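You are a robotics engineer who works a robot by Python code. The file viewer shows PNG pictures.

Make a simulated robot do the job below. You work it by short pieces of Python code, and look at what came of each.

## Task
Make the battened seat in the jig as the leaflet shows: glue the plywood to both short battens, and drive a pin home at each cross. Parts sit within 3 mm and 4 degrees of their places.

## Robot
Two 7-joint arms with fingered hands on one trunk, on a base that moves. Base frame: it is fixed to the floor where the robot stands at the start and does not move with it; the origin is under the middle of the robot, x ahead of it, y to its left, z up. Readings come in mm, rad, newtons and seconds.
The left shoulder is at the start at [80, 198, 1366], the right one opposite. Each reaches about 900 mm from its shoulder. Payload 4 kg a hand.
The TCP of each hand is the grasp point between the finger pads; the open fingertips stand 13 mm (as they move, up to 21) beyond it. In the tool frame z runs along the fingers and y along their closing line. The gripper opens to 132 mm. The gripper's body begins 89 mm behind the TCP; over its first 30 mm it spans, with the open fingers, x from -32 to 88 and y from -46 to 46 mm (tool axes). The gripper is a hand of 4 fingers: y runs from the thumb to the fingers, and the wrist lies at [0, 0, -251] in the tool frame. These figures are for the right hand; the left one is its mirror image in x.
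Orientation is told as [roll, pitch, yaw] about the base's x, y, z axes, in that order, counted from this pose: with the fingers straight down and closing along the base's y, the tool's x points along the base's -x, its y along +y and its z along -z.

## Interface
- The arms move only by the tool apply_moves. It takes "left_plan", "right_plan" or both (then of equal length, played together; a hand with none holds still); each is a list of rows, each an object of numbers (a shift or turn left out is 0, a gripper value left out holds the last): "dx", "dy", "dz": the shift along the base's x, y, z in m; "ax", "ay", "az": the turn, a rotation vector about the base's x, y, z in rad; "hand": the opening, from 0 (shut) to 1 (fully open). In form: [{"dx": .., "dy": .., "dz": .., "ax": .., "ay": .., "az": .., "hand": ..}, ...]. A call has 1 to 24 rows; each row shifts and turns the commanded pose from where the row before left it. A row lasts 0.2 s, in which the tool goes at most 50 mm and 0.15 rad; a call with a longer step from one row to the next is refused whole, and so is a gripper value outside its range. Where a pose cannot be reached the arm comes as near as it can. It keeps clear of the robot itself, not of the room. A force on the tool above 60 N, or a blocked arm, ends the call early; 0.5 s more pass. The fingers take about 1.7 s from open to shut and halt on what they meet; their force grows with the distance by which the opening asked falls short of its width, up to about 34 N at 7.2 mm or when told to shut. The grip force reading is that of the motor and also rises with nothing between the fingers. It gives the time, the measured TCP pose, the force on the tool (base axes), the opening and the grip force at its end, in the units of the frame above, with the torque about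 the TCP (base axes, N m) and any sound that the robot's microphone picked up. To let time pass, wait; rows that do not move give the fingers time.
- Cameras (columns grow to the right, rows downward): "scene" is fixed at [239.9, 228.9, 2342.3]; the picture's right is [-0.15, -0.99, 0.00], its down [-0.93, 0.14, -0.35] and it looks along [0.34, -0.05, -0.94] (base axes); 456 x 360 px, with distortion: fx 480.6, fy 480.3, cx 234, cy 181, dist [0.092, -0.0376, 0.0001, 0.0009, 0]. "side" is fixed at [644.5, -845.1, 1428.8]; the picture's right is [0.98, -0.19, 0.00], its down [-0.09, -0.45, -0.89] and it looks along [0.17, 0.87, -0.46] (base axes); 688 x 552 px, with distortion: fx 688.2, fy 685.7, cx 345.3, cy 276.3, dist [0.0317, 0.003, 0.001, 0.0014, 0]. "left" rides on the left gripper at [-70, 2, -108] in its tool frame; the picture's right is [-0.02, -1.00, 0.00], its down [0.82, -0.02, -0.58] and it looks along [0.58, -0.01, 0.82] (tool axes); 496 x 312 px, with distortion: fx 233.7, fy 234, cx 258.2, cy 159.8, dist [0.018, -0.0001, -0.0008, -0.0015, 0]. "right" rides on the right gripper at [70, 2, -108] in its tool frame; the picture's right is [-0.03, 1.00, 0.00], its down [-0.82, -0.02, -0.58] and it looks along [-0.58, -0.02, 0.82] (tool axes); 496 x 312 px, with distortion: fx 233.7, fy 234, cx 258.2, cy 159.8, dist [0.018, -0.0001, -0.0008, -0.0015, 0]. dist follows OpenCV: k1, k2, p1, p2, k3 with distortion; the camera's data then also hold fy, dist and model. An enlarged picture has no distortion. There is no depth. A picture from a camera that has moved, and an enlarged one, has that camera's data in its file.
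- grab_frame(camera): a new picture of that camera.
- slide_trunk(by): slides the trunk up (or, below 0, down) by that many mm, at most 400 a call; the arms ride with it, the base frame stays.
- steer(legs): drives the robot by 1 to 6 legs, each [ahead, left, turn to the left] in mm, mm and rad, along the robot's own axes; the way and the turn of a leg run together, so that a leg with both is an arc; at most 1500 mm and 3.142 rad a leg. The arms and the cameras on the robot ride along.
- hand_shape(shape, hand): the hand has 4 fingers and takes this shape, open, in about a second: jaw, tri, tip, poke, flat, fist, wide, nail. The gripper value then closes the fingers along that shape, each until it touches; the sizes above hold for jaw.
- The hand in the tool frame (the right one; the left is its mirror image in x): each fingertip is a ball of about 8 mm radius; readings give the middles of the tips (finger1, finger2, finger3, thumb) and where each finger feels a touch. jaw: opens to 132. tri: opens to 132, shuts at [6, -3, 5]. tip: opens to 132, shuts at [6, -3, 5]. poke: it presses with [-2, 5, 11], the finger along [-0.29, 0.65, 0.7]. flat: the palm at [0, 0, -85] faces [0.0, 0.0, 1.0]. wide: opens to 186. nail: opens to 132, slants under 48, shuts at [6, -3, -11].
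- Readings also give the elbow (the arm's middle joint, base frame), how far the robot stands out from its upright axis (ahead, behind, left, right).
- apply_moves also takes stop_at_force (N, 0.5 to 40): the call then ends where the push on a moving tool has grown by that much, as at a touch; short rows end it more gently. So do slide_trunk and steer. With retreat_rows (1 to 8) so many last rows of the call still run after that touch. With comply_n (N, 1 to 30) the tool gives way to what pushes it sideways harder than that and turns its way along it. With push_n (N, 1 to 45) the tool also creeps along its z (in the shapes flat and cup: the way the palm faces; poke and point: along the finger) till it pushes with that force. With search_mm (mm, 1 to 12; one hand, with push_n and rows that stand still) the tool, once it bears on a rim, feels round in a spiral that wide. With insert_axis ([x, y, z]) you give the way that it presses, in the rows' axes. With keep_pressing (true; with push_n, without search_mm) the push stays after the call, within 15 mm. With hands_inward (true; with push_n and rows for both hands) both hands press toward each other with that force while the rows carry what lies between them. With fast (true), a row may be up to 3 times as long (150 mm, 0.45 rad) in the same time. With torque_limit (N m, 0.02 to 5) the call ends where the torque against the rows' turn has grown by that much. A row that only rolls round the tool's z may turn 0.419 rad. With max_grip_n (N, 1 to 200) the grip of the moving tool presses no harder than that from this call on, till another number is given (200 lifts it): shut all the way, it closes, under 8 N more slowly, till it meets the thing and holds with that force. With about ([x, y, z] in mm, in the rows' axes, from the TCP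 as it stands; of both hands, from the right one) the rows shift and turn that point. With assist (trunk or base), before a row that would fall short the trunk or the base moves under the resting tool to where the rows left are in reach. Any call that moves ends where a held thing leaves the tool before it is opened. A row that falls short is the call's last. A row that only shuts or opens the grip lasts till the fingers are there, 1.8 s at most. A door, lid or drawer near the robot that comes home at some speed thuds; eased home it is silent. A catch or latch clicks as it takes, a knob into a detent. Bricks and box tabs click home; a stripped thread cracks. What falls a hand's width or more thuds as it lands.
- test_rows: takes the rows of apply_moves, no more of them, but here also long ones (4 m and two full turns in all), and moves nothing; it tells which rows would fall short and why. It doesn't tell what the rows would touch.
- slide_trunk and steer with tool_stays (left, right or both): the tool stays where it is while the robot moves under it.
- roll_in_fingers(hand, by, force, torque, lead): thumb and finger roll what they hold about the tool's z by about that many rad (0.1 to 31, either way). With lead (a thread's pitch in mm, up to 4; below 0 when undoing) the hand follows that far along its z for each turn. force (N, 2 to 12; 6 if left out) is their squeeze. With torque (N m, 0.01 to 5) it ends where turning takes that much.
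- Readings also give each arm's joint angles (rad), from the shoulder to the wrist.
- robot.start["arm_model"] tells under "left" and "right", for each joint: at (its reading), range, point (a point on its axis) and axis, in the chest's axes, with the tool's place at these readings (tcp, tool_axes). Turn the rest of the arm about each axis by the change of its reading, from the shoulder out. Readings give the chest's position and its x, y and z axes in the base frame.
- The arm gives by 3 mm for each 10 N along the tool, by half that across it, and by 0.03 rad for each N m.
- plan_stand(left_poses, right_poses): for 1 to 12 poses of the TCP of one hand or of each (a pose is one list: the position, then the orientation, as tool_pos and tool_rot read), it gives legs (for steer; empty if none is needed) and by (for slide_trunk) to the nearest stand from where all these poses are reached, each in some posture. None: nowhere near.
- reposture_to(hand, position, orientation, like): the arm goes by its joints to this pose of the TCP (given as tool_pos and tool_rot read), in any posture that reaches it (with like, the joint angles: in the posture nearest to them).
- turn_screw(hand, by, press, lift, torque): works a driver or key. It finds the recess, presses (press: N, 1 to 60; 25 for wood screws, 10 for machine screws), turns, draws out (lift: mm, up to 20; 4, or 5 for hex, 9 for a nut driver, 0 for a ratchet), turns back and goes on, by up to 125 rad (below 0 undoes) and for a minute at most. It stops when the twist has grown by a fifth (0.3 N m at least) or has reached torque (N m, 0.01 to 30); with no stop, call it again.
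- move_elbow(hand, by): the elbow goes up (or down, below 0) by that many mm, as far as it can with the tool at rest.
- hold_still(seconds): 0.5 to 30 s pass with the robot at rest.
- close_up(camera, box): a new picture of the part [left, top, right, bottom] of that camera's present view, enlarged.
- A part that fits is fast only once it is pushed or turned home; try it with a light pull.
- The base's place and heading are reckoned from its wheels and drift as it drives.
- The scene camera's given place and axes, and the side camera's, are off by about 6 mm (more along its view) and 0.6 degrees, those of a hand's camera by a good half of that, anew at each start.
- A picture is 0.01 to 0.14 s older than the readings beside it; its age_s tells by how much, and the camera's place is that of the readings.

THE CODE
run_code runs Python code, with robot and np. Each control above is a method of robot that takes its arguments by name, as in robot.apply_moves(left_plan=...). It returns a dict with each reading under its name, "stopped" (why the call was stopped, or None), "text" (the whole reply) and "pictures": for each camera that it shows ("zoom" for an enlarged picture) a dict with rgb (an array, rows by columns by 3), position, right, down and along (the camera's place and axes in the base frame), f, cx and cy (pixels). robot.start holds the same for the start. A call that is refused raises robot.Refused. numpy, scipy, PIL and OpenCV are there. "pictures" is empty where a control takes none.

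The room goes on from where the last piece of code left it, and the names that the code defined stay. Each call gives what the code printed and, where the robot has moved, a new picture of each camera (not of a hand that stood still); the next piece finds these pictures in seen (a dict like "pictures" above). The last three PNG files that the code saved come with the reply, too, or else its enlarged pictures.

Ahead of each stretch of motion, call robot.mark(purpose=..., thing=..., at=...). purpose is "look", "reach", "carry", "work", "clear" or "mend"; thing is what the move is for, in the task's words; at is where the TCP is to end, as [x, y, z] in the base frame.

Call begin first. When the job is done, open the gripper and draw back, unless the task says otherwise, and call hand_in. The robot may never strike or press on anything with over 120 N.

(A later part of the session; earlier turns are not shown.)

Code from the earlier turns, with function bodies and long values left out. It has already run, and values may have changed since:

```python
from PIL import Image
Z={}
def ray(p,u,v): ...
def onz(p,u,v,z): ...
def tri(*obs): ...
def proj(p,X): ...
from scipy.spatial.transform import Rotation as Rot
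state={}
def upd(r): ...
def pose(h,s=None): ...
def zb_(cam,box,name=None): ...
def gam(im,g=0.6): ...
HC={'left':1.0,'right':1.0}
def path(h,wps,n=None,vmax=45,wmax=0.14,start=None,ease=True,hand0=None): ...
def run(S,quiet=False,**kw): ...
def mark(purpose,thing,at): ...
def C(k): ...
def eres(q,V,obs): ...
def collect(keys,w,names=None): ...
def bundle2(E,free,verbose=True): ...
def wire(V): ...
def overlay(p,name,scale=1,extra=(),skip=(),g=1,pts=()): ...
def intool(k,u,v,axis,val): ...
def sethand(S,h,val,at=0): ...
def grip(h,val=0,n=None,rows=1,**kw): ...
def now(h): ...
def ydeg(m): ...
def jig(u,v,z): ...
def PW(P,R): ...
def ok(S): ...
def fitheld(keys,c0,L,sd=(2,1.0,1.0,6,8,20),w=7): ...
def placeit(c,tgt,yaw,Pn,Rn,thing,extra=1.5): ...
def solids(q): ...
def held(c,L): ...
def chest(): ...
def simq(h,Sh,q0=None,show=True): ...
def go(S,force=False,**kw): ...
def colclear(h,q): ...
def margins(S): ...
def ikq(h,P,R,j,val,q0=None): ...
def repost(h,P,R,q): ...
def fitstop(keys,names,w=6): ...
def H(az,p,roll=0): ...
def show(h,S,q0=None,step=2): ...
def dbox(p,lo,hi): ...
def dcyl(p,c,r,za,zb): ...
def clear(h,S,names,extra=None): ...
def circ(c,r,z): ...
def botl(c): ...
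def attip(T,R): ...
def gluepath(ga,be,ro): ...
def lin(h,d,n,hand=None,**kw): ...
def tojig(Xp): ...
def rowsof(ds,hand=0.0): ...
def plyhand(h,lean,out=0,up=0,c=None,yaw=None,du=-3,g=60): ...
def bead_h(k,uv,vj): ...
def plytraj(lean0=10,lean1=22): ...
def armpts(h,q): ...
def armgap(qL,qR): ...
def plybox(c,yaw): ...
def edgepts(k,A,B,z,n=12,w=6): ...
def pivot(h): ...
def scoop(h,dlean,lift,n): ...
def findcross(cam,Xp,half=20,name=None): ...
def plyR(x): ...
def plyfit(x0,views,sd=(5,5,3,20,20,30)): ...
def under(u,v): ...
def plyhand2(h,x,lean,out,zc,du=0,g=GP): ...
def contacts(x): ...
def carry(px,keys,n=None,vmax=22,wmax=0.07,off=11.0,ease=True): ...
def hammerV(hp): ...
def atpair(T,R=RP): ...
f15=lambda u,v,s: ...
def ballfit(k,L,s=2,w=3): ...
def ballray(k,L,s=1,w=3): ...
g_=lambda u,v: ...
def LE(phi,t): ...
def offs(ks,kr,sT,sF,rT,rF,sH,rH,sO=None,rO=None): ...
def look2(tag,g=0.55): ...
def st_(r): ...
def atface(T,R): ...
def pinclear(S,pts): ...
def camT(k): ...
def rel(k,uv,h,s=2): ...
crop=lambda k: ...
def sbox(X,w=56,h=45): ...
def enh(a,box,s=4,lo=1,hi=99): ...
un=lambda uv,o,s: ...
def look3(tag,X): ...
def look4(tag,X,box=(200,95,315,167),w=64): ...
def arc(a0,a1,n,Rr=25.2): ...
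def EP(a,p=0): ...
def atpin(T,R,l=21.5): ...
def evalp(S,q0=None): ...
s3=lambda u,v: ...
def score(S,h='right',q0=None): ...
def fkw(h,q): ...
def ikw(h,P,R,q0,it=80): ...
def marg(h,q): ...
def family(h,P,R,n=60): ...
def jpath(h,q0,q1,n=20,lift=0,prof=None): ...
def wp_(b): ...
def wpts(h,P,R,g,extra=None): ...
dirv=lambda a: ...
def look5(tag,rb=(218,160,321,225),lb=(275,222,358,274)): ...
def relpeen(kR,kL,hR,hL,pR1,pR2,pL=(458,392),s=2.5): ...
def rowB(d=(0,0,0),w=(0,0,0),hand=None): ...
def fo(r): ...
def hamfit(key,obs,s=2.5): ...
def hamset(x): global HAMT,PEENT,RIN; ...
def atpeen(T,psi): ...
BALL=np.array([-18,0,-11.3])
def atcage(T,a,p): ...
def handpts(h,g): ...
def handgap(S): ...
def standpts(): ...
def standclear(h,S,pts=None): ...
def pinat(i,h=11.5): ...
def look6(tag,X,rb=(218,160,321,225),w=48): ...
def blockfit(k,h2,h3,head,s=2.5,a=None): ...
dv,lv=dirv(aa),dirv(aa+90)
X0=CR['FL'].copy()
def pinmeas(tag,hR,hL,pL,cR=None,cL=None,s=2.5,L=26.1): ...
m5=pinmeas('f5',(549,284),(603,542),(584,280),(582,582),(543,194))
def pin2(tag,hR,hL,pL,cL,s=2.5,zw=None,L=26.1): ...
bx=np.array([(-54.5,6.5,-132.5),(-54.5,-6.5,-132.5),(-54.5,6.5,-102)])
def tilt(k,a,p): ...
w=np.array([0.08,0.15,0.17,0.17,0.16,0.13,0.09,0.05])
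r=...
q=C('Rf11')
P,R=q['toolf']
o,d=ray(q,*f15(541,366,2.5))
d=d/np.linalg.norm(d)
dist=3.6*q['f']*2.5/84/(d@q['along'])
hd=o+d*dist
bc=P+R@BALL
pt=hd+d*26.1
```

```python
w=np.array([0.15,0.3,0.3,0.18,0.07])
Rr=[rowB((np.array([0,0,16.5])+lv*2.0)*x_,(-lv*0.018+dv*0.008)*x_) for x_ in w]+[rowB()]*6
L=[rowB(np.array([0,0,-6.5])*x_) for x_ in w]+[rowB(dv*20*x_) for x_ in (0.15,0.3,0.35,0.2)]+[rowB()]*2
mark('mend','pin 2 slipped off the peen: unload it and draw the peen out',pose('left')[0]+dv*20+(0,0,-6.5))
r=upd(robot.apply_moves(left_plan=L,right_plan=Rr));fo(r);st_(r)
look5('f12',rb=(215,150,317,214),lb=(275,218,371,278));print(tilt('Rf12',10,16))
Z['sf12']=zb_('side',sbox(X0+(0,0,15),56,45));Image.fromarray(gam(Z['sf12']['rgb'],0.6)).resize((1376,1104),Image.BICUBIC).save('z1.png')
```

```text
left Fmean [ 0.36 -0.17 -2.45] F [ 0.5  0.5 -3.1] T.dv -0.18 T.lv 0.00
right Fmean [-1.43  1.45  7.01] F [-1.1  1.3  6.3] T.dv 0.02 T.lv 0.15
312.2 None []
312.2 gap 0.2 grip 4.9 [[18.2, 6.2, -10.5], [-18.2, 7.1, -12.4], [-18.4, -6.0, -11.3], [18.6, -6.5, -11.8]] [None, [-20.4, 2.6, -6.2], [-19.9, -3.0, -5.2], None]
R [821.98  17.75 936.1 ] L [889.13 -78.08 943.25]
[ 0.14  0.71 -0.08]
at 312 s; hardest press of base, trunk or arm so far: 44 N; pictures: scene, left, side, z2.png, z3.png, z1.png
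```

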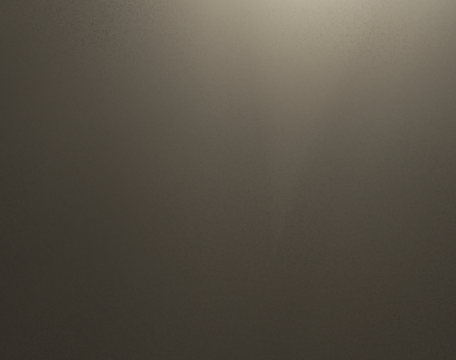

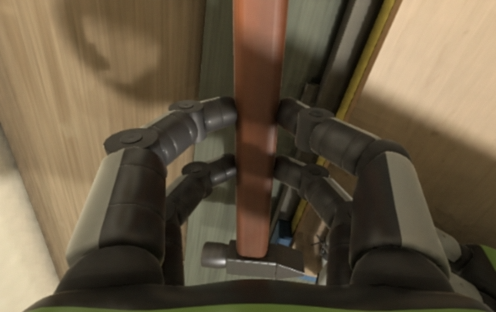

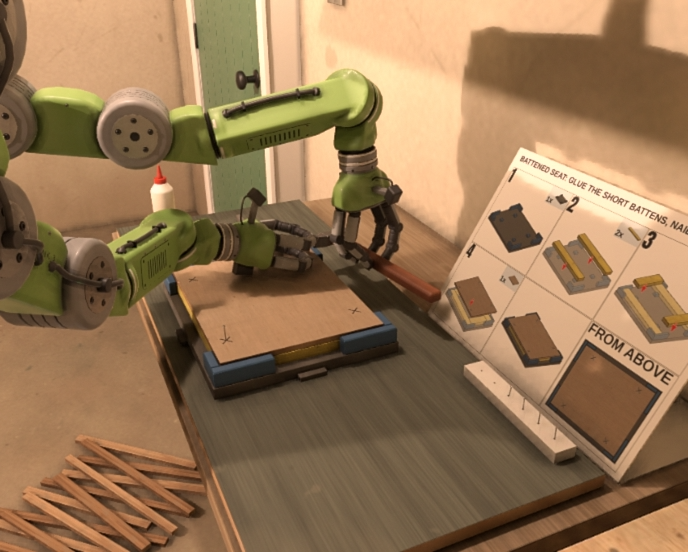

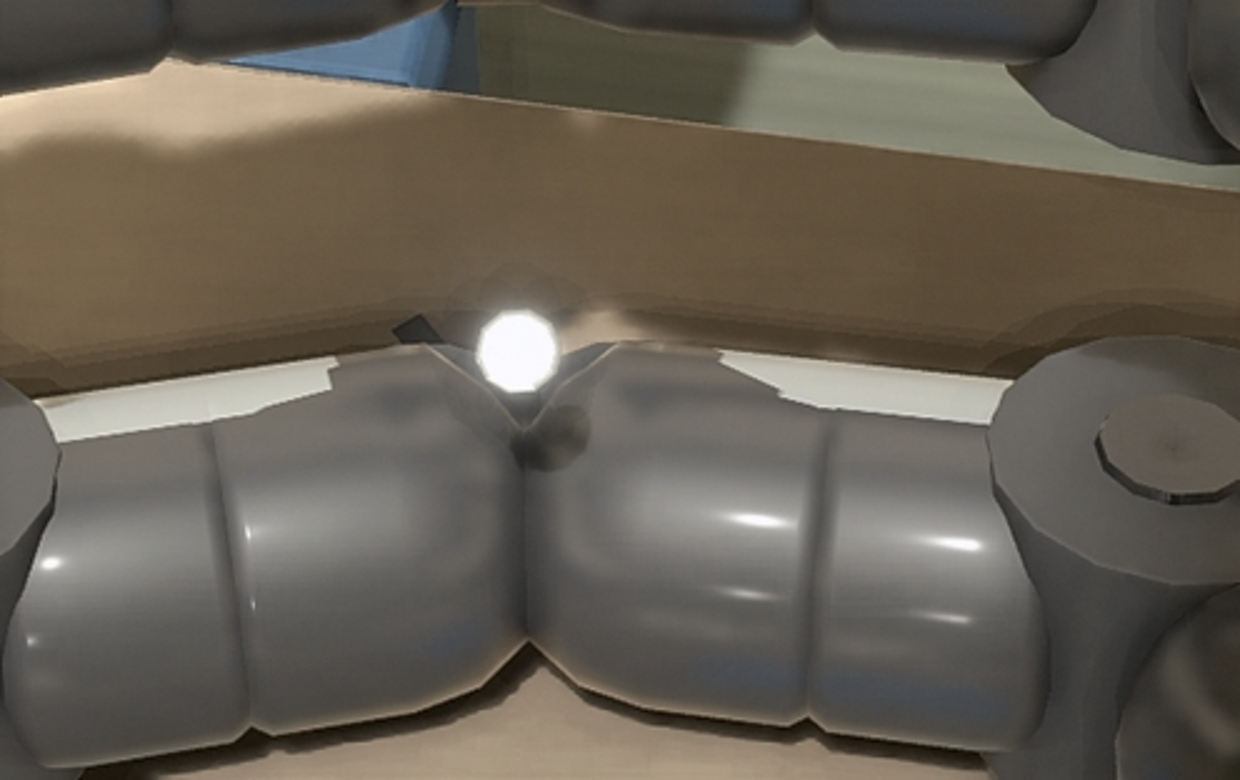

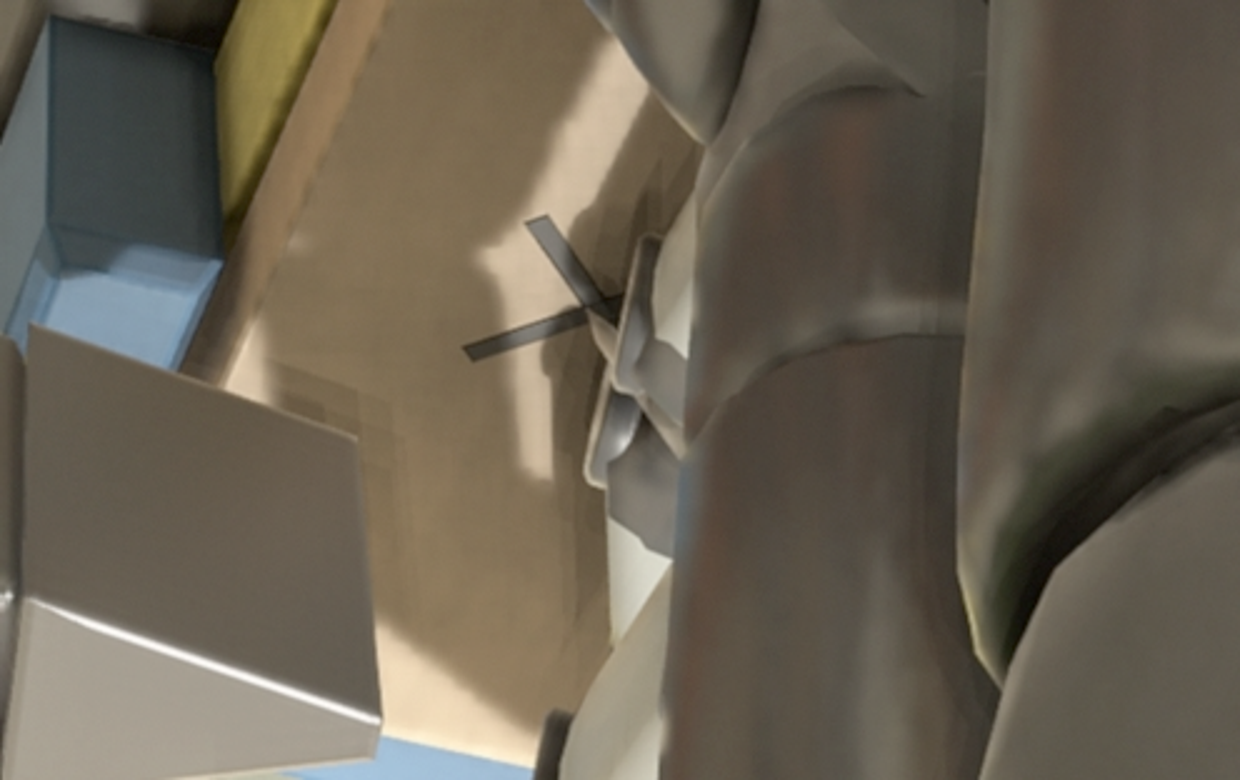

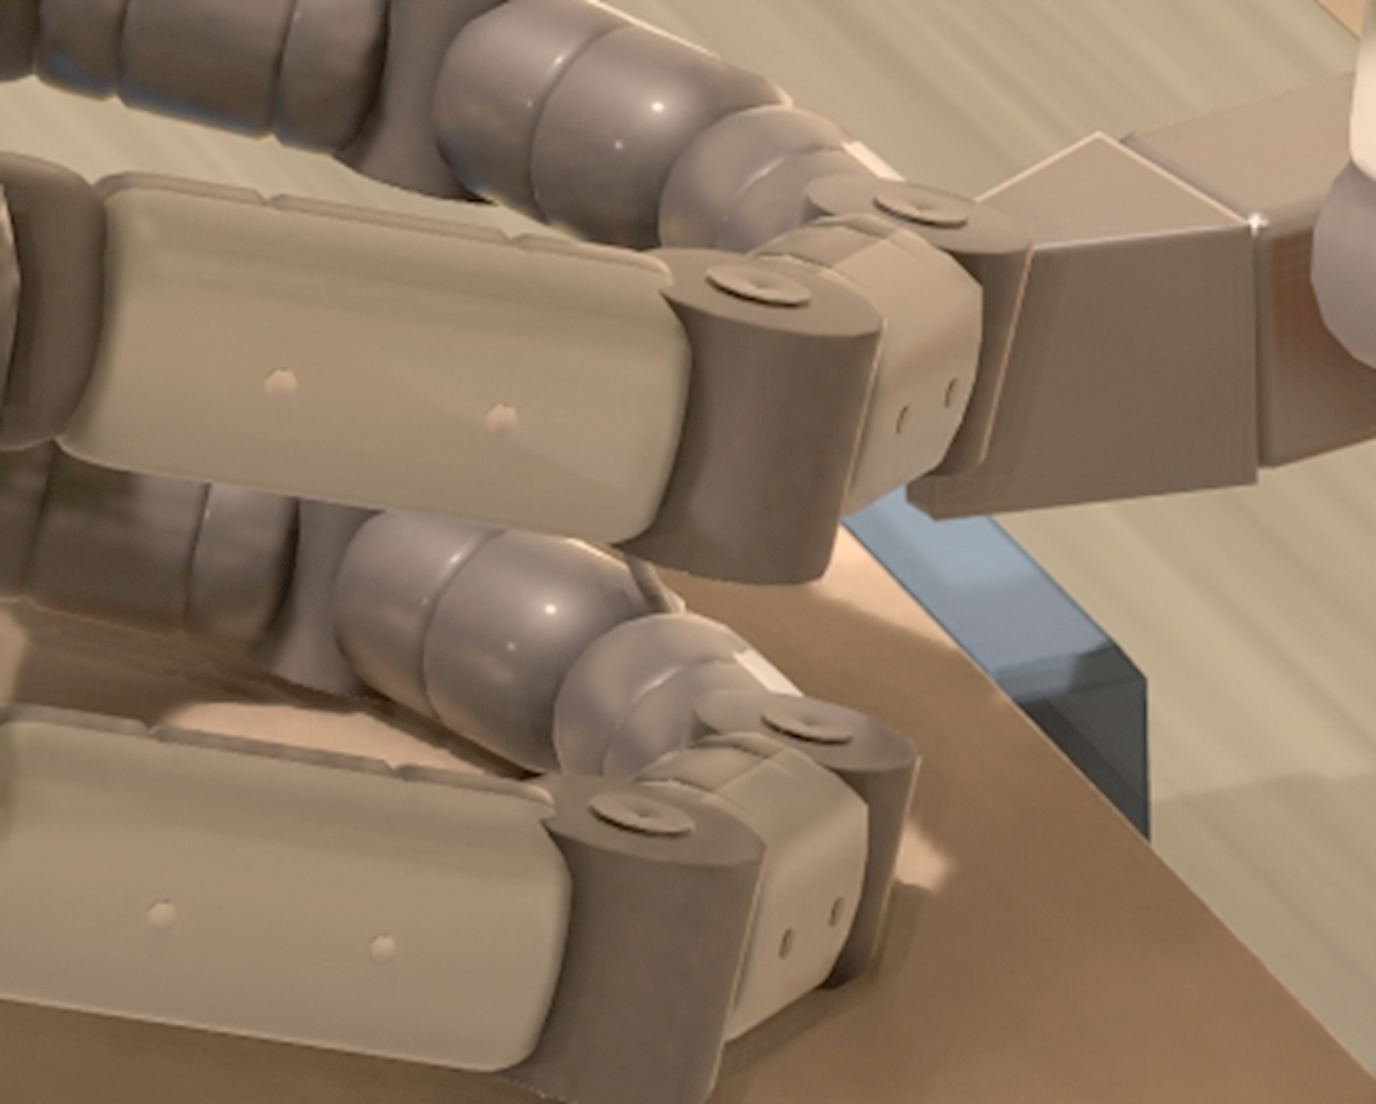

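```python
Rr=[rowB((0,0,1.7)),rowB((0,0,1.6)),rowB(dv*0.9+(0,0,0.6)),rowB(dv*1.1+(0,0,0.6)),rowB(dv*1.1+(0,0,0.5)),rowB(dv*0.8+(0,0,0.3)),rowB(),rowB()]
L=[rowB(-dv*x_+(0,0,z_)) for x_,z_ in((0.5,0.5),(1,1.5),(1.5,2),(1.5,2),(0.5,1),(0,0),(0,0),(0,0))]
mark('mend','stand pin 2 up again on its cross',pose('right')[0]+dv*3.6+(0,0,2))
r=upd(robot.apply_moves(left_plan=L,right_plan=Rr));fo(r);st_(r)
look5('f13',rb=(215,150,317,214),lb=(275,218,371,278));print(tilt('Rf13',10,16))
```

```text
left Fmean [ 0.3   0.22 -3.14] F [-0.  -0.5 -2.9] T.dv -0.22 T.lv 0.01
right Fmean [0.15 0.21 0.03] F [ 0.3 -0.6  0.1] T.dv -0.01 T.lv -0.02
313.9 None []
313.9 gap 0.2 grip 5.2 [[18.2, 6.2, -10.5], [-17.8, 6.8, -10.9], [-18.4, -6.0, -11.3], [18.6, -6.5, -11.8]] [None, [-18.6, 1.3, -3.9], [-17.9, -0.2, -3.4], None]
R [825.53  17.52 937.26] L [884.74 -79.68 950.17]
[-0.01  0.84 -0.23]
at 314 s; hardest press of base, trunk or arm so far: 44 N; pictures: scene, right, left, side, z2.png, z3.png
```

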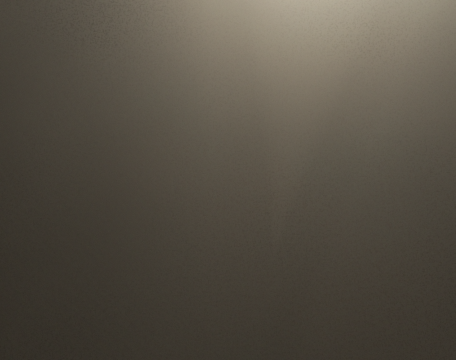

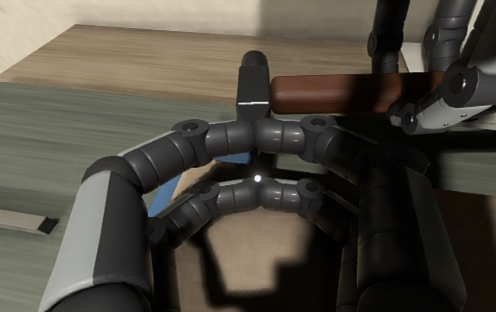

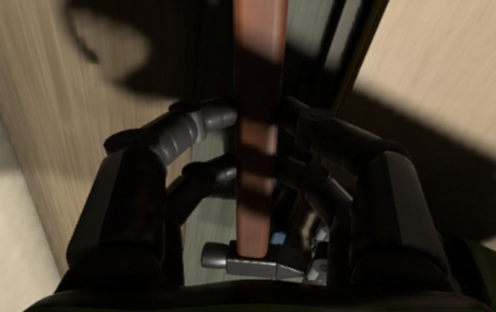

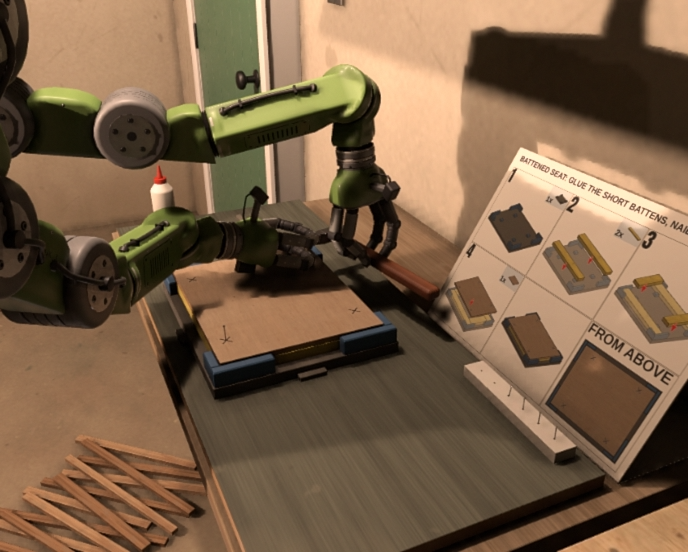

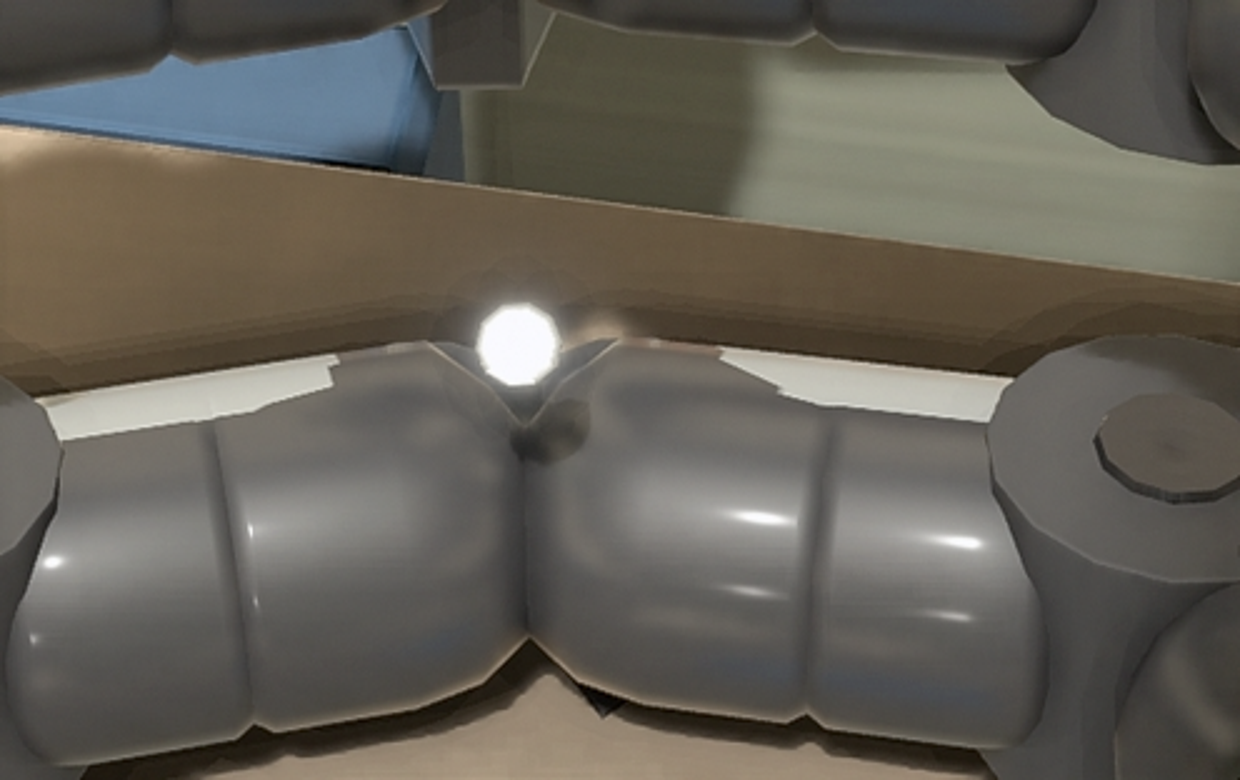

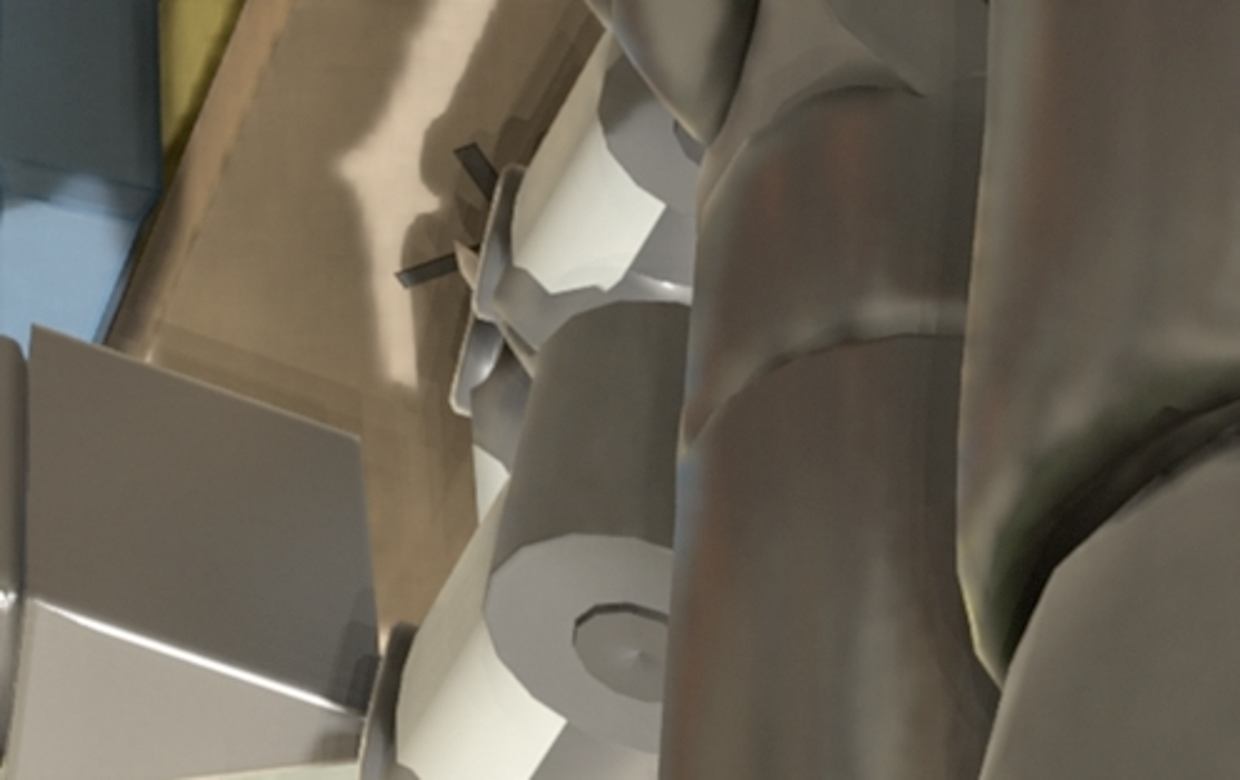

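```python
P,R=C('Rf13')['toolf']
Z['sb2']=zb_('side',sbox(P+R@np.array([-45,0,-110]),64,51));Image.fromarray(gam(Z['sb2']['rgb'],0.7)).resize((1376,1104),Image.BICUBIC).save('z1.png')
print(np.round((proj(C('sb2'),P+bx@R.T)+0.5)*2-0.5),np.round(P+bx@R.T,1))
Z['Lf13b']=zb_('left',[270,212,353,264]);Image.fromarray(enh(Z['Lf13b']['rgb'],(170,90,310,230),7)).save('z3.png')
```

```text
[[446. 703.]
 [367. 640.]
 [799. 707.]] [[686.1 -13.1 923.5]
 [683.9  -0.3 923.5]
 [714.9  -8.1 914.6]]
at 314 s; hardest press of base, trunk or arm so far: 44 N; pictures: z1.png, z3.png
```

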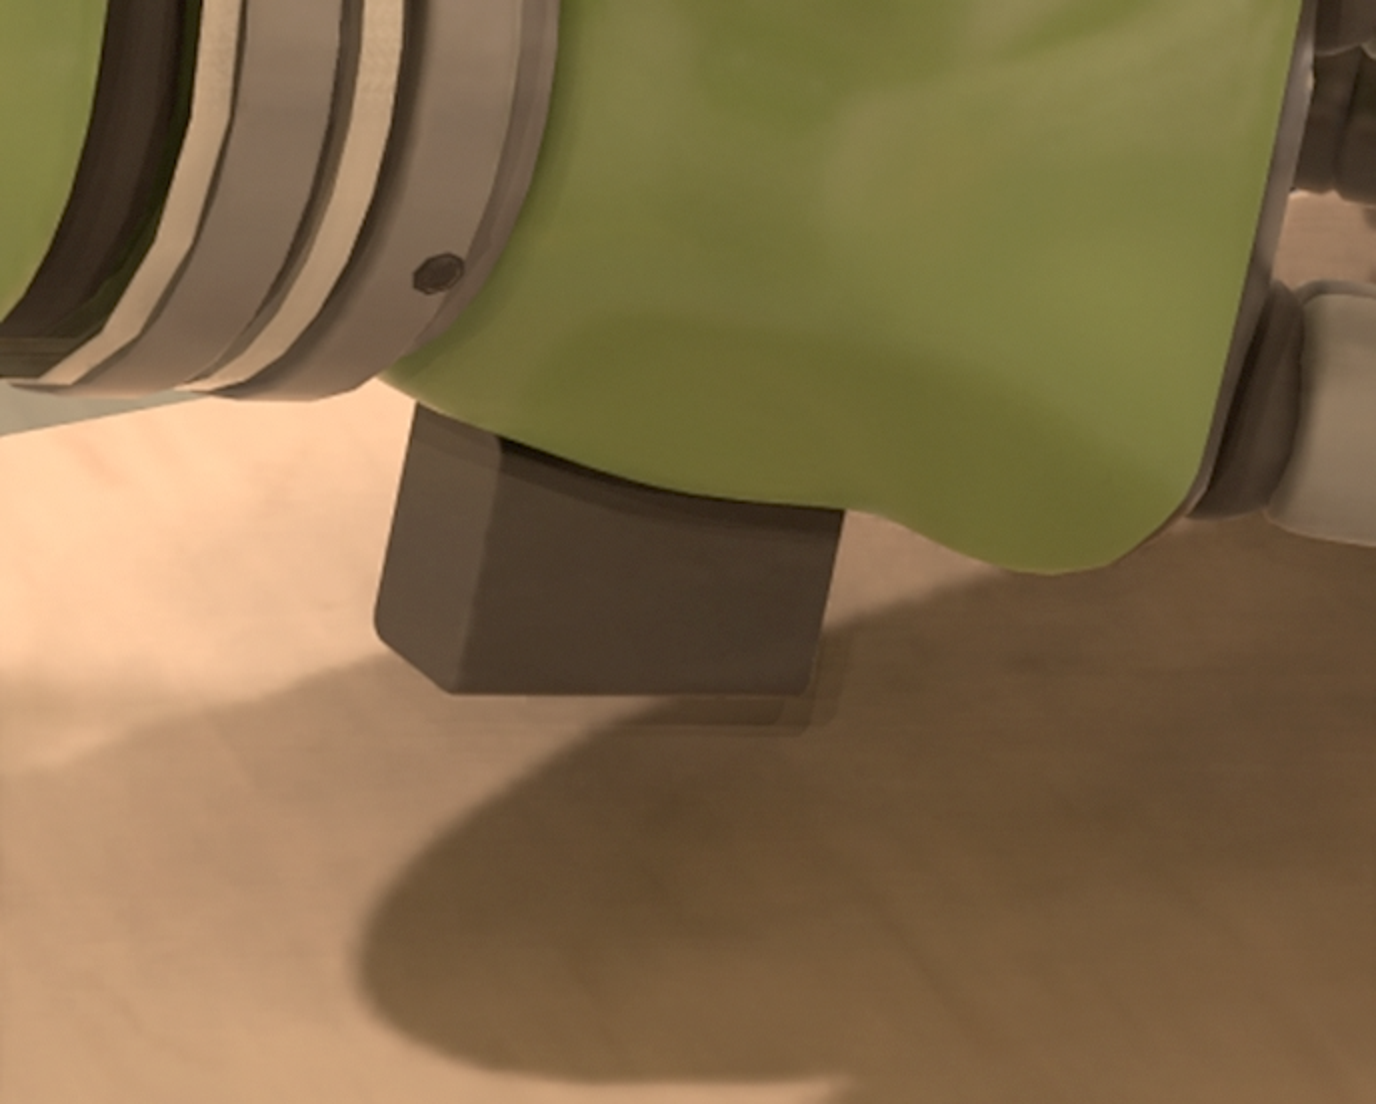

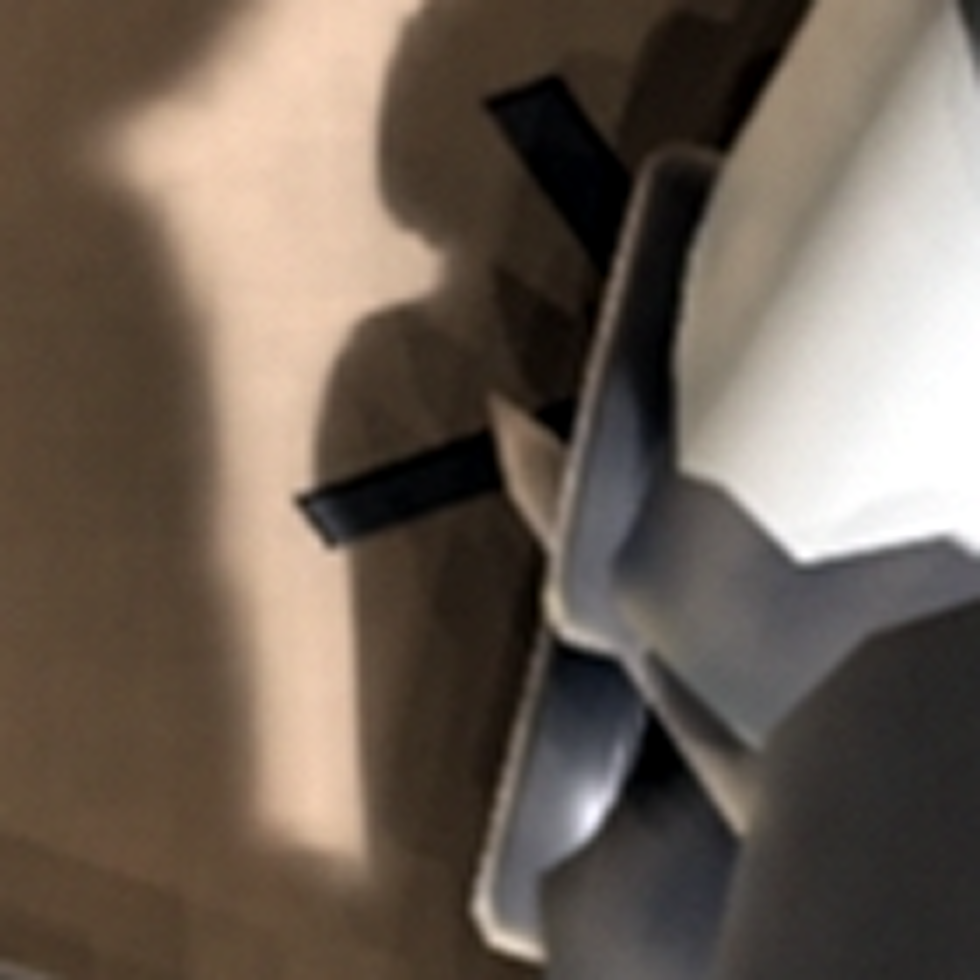

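```python
ql=dict(C('Lf13b'));qr=C('Rf13');P,R=qr['toolf']
# register left camera on the right hand with the peen's bottom corner seen by both
pb,e=tri((qr,*f15(523,87,2.5)),(C('Lf13'),*f15(360,437,2.5)));print(pb,e)
o,d=ray(C('Lf13'),*f15(360,437,2.5));hl=o+d*((pb-o)@d)/(d@d);o2,d2=ray(qr,*f15(523,87,2.5));hr=o2+d2*((pb-o2)@d2)/(d2@d2);print('shift',hr-hl)
ql['position']=ql['position']+(hr-hl)
def onmid(q,u,v,y=0.0):
    o,d=ray(q,u,v);o=R.T@(o-P);d=R.T@d;return o+d*(y-o[1])/d[1]
e7=lambda u,v:((u+0.5)/7-0.5+170,(v+0.5)/7-0.5+90)
tip=onmid(ql,*e7(490,395));s2=onmid(ql,*e7(760,790));ax=(s2-tip)/np.linalg.norm(s2-tip)
print('tip',tip,'s2',s2,'tilt from x',np.degrees(np.arctan2(-ax[2],ax[0])),'head',tip+ax*26.1)
print('nail corners',onmid(ql,*e7(550,610),0.6),onmid(ql,*e7(480,920),-12),onmid(ql,*e7(655,160),12))
o,d=ray(qr,*f15(518,344,2.5));o=R.T@(o-P);d=R.T@d;d/=np.linalg.norm(d)
for t in (112,115,118): print(t,o+d*t,np.linalg.norm(o+d*t-tip))
print('ray tilt from x',np.degrees(np.arctan2(d[2],-d[0])))
print('tip world',P+R@tip)
```

```text
[827.29  17.18 933.1 ] [0.3, 0.3]
shift [0.31 0.38 0.3 ]
tip [-22.53   0.     0.49] s2 [-14.33   0.    -6.77] tilt from x 41.52640678360072 head [ -2.99   0.   -16.82]
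nail corners [-16.68   0.6   -1.85] [-19.09 -12.    -1.74] [-18.75  12.    -1.92]
112 [ -0.02   0.29 -19.71] 30.23580547947853
115 [ -1.93   0.24 -17.39] 27.273202726346845
118 [ -3.84   0.2  -15.08] 24.319770576877637
ray tilt from x 50.49071984409913
tip world [819.55  16.49 915.55]
at 314 s; hardest press of base, trunk or arm so far: 44 N; pictures: none, as the robot has not moved
```

```python
TIP2=np.array([-22.3,0,0.6]);AB=-20;db,lb_=dirv(AB),dirv(AB+90)
H1=np.array([917.3,-360.4,885.0])
Rd=EP(AB,41.5);Pd=H1-db*13+(0,0,10)-Rd@TIP2;print(Pd)
PR0,RR0=pose('right')
WR=[(PR0-dv*14+(0,0,16),EP(10,17)),((775,-30,972),EP(7,17)),((770,-150,980),EP(-2,22)),((835,-290,965),EP(-14,35)),(Pd,Rd)]
SR=path('right',WR);SL=[(*pose('left'),HC['left'])]*len(SR);S={'left':SL,'right':SR}
print(len(SR),handgap(S));print(standclear('right',SR));print(clear('right',SR,['top','leaflet','bench']))
QR=show('right',SR);qL=np.array(state['left_joint angles'],float);print([round(armgap(qL,b)) for b in QR],ok({'right':SR}))
```

```text
[ 918.55 -360.85  912.1 ]
14 [-3 14 35 38 42 49 58 67 79 68 54 39 38 42]
[118 125 129 104  82  61  47  58  85 118 136 148 158 165]
{'top': array([ 1, 16, 30, 38, 43, 45, 46, 45, 42, 42, 45, 49, 64, 70]), 'leaflet': array([944, 944, 944, 944, 212, 212, 210, 197, 176, 150, 119,  82,  55,  41]), 'bench': array([45, 60, 74, 82, 86, 89, 90, 88, 85, 80, 69, 51, 36, 28])}
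right end [-0.15, -0.45, 1.26, 0.74, 2.37, 0.97, -1.12] min [-1.05, -0.97, 0.87, 0.74, 1.58, 0.94, -1.12] max [-0.15, -0.2, 1.39, 1.25, 2.37, 1.16, -0.32] err 0.0
   [113, 106, 111, 107, 83, 71, 39]
[45, 32, 20, 23, 31, 46, 63, 83, 106, 120, 139, 153, 159, 156] True
at 314 s; hardest press of base, trunk or arm so far: 44 N; pictures: scene, side
```

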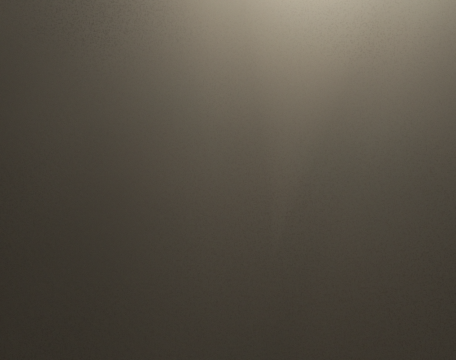

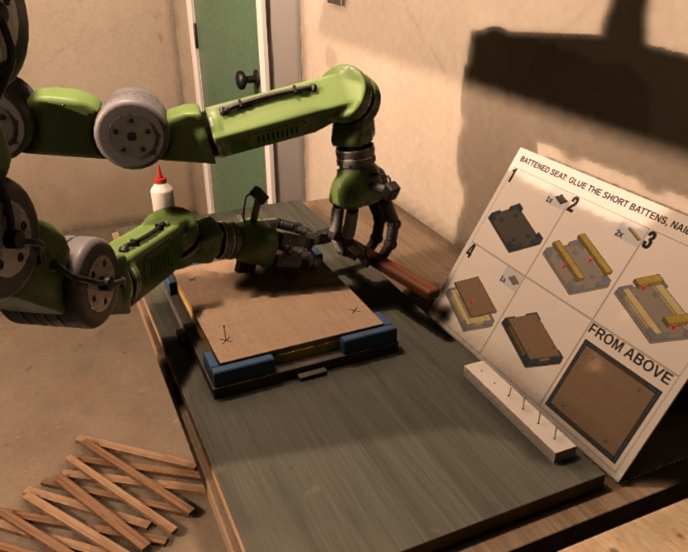

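```python
WR=[(PR0-dv*14+(0,0,14),EP(10,16)),((778,-30,962),EP(7,15)),((772,-150,972),EP(-2,20)),((835,-290,962),EP(-14,35)),(Pd,Rd)]
SR=path('right',WR);QR=show('right',SR);print([round(armgap(qL,b)) for b in QR],standclear('right',SR),clear('right',SR,['top']))
mark('mend','pin 2 back to its block for a new grip',Pd)
r=run({'right':SR});st_(r)
look6('g1',H1,rb=(196,135,336,223),w=64)
```

```text
right end [-0.15, -0.45, 1.26, 0.74, 2.37, 0.97, -1.12] min [-1.05, -0.95, 0.87, 0.74, 1.55, 0.94, -1.12] max [-0.15, -0.2, 1.38, 1.24, 2.37, 1.14, -0.32] err 0.0
   [113, 106, 109, 106, 84, 71, 39]
[45, 37, 34, 39, 45, 57, 71, 88, 109, 121, 140, 154, 159, 156] [118 122 121  96  72  53  38  52  82 117 135 147 158 165] {'top': array([ 1, 14, 21, 27, 33, 37, 38, 37, 36, 39, 43, 49, 63, 70])}
t 317.5 stopped None
right [ 918.06 -361.47  911.6 ] rpy [ -0.4   48.76 159.94] F [ 0.41 -0.82 -0.3 ] T [-0.01, -0.01, 0.05] gap 0.2 grip 5.4 q [-0.15, -0.463, 1.236, 0.771, 2.382, 0.955, -1.119]
  > left_touch: [[-17.8, 13.2, 4.9], [17.5, 13.0, 4.2], [18.4, -11.2, 3.7], [-19.1, -11.6, 4.8]]
  > right_touch: [-, [-17.6, 1.4, -3.6], [-17.7, -1.1, -3.8], -]
  > right joints allow a turn about the tool's z of: [4.189, -2.094]
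  > hardest press of base, trunk or arm so far: 44 N
  > stops so far: 3
317.5 gap 0.2 grip 5.4 [[18.2, 6.2, -10.5], [-17.8, 6.8, -10.9], [-18.4, -6.0, -11.3], [18.6, -6.5, -11.8]] [None, [-17.6, 1.4, -3.6], [-17.7, -1.1, -3.8], None]
[ 918.63 -361.31  912.34]
at 318 s; hardest press of base, trunk or arm so far: 44 N; pictures: scene, right, side, z2.png, z1.png
```

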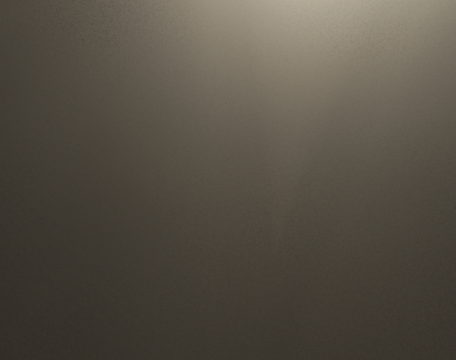

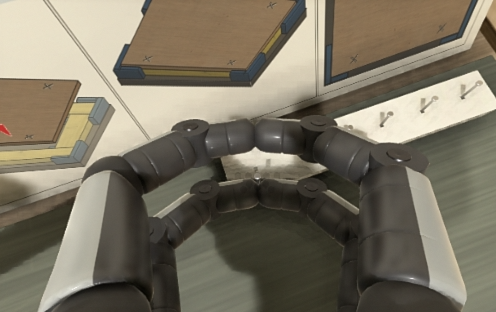

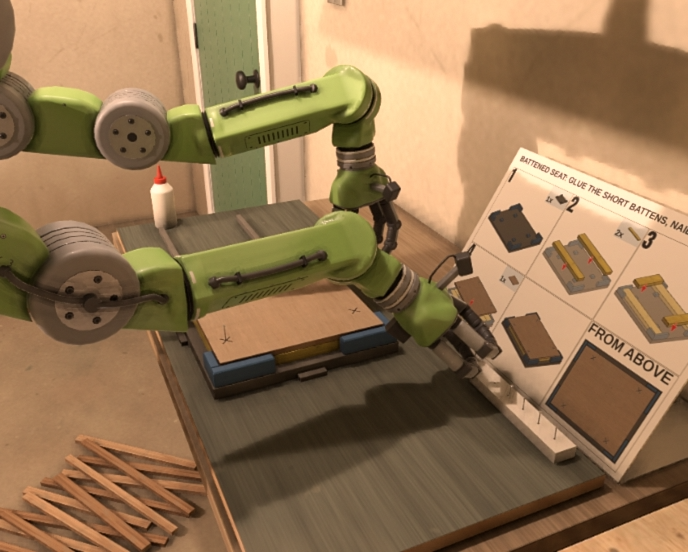

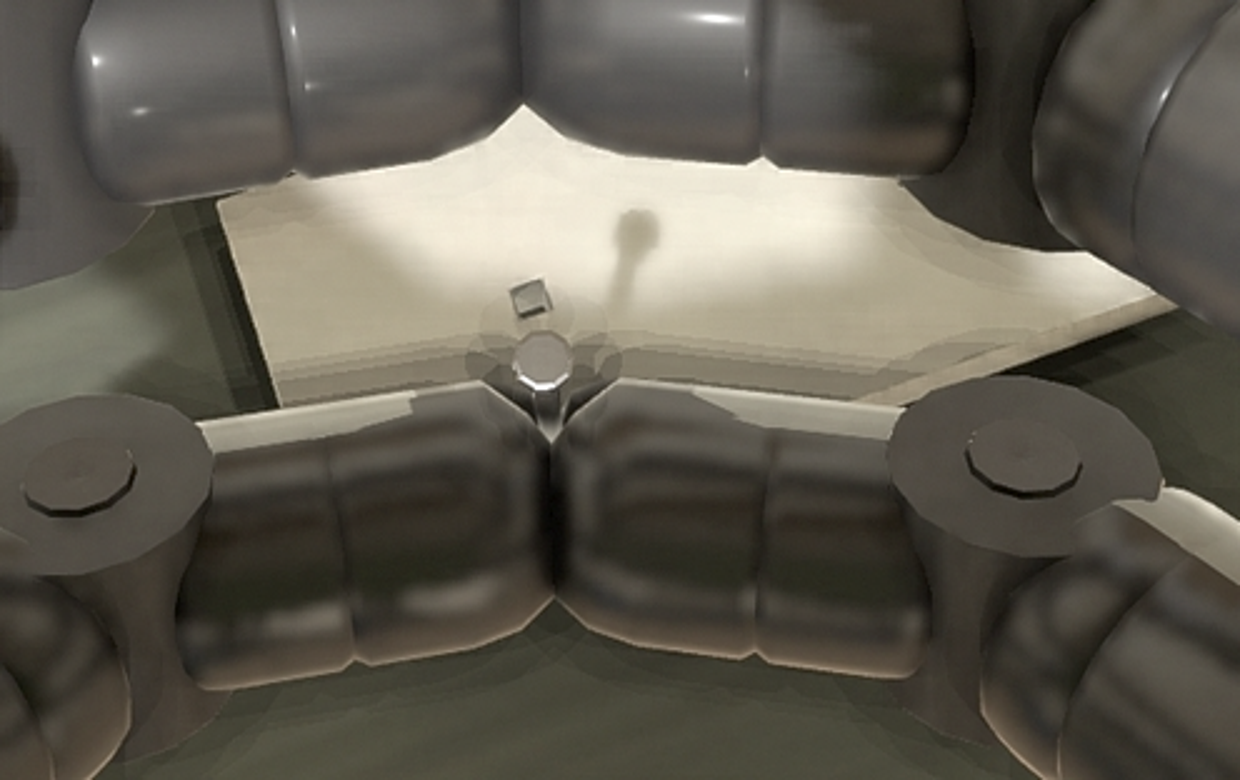

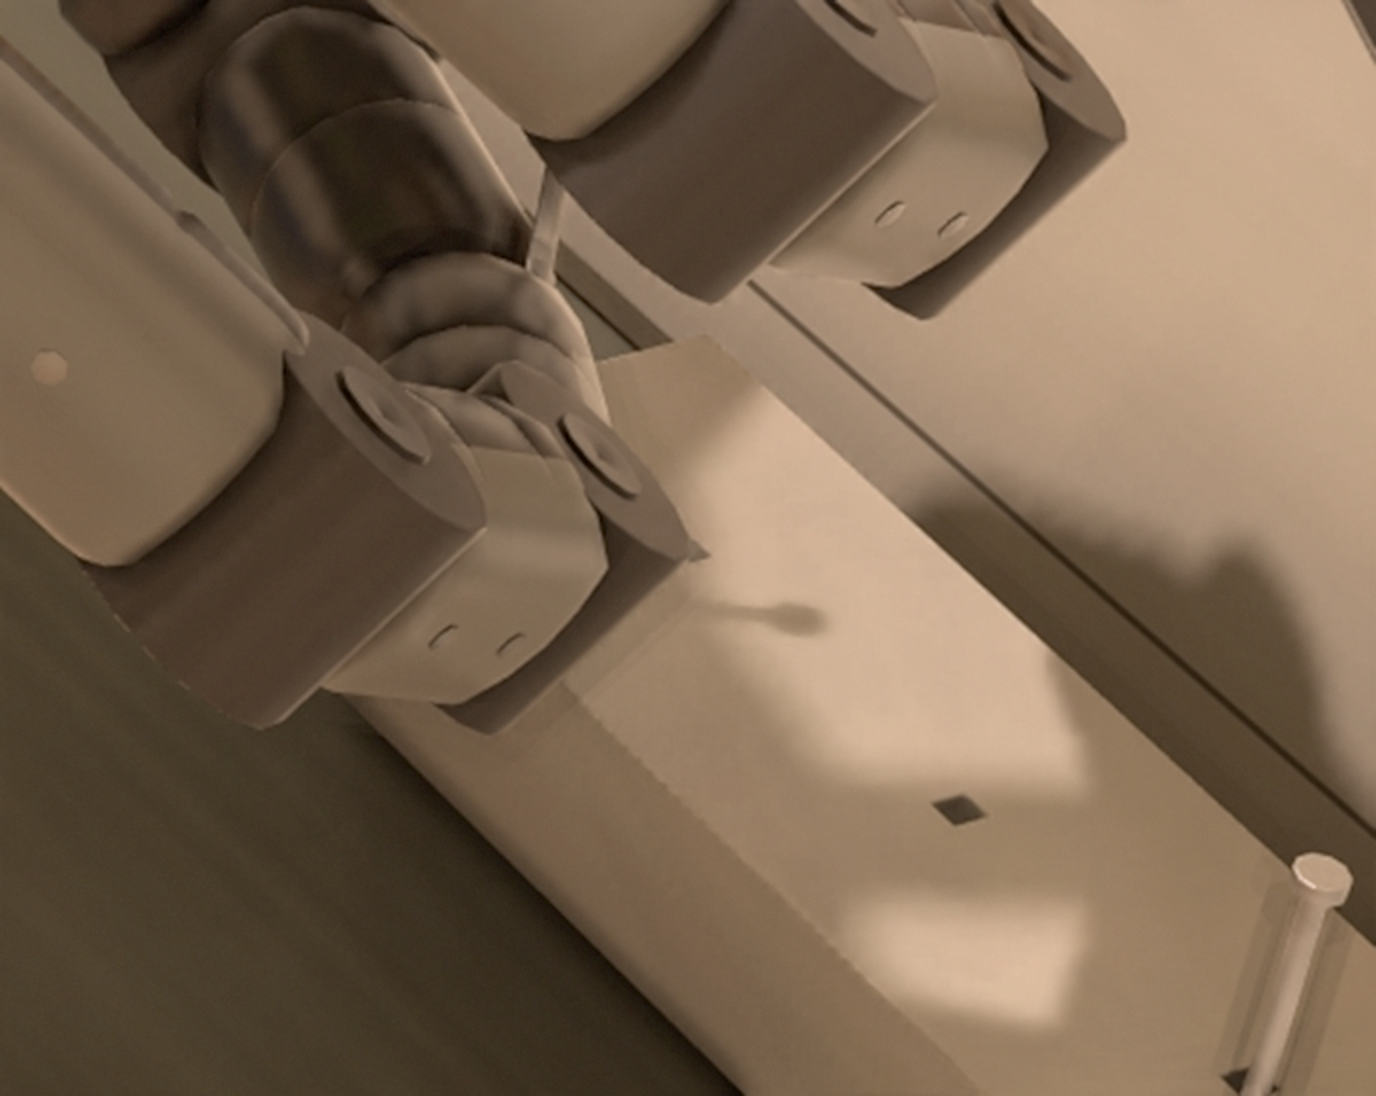

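```python
qr,qs=C('Rg1'),C('sg1');P,R=qr['toolf']
cn,e=tri((qr,*f15(543,279,2.5)),(qs,*f15(709,554,2)));print(cn,e)
cb,e=tri((qr,*f15(216,203,2.5)),(qs,*f15(709,336,2)));print('block corner',cb,e)
Z['Rg1b']=zb_('right',[360,60,496,146]);Image.fromarray(gam(Z['Rg1b']['rgb'],1.0)).resize((1240,780),Image.BICUBIC).save('z3.png')
def pinin(k,uv,s=2.5):
    q=C(k);P,R=q['toolf'];o,d=ray(q,*f15(*uv,s));o=R.T@(o-P);d=R.T@d;d/=np.linalg.norm(d)
    piv=np.array([-17.8,0,-3.4]);b=(o-piv)@d;t=-b-np.sqrt(b*b-((o-piv)@(o-piv)-20.1**2));h=o+t*d;ax=(h-piv)/20.1
    return h,h-ax*26.1,np.degrees(np.arctan2(-ax[2],ax[0]))
print(pinin('Rf13',(518,344)));h,tp,an=pinin('Rg1',(542,357));print(h,tp,an)
tw=P+R@tp
for z in (884.5,885.5):
    ho=onz(qr,*f15(531,298,2.5),z);print(z,ho,'along',(ho-tw)@db,'left',(ho-tw)@lb_,'up',(ho-tw)[2])
```

```text
[ 918.21 -360.56  885.15] [0.1, 0.1]
block corner [ 932.84 -339.66  884.51] [0.0, 0.0]
(array([ -2.61,   0.23, -16.57]), array([-22.33,  -0.07,   0.53]), np.float64(40.92130204996122))
[ -1.69   0.05 -15.42] [-22.61  -0.01   0.19] 36.735497728893876
884.5 [ 917.44 -359.32  884.5 ] along 12.962246848682966 left 1.440776452307565 up -10.715811280783328
885.5 [ 917.24 -359.28  885.5 ] along 12.75743448890683 left 1.4118302224935804 up -9.715811280783328
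at 318 s; hardest press of base, trunk or arm so far: 44 N; pictures: z3.png
```

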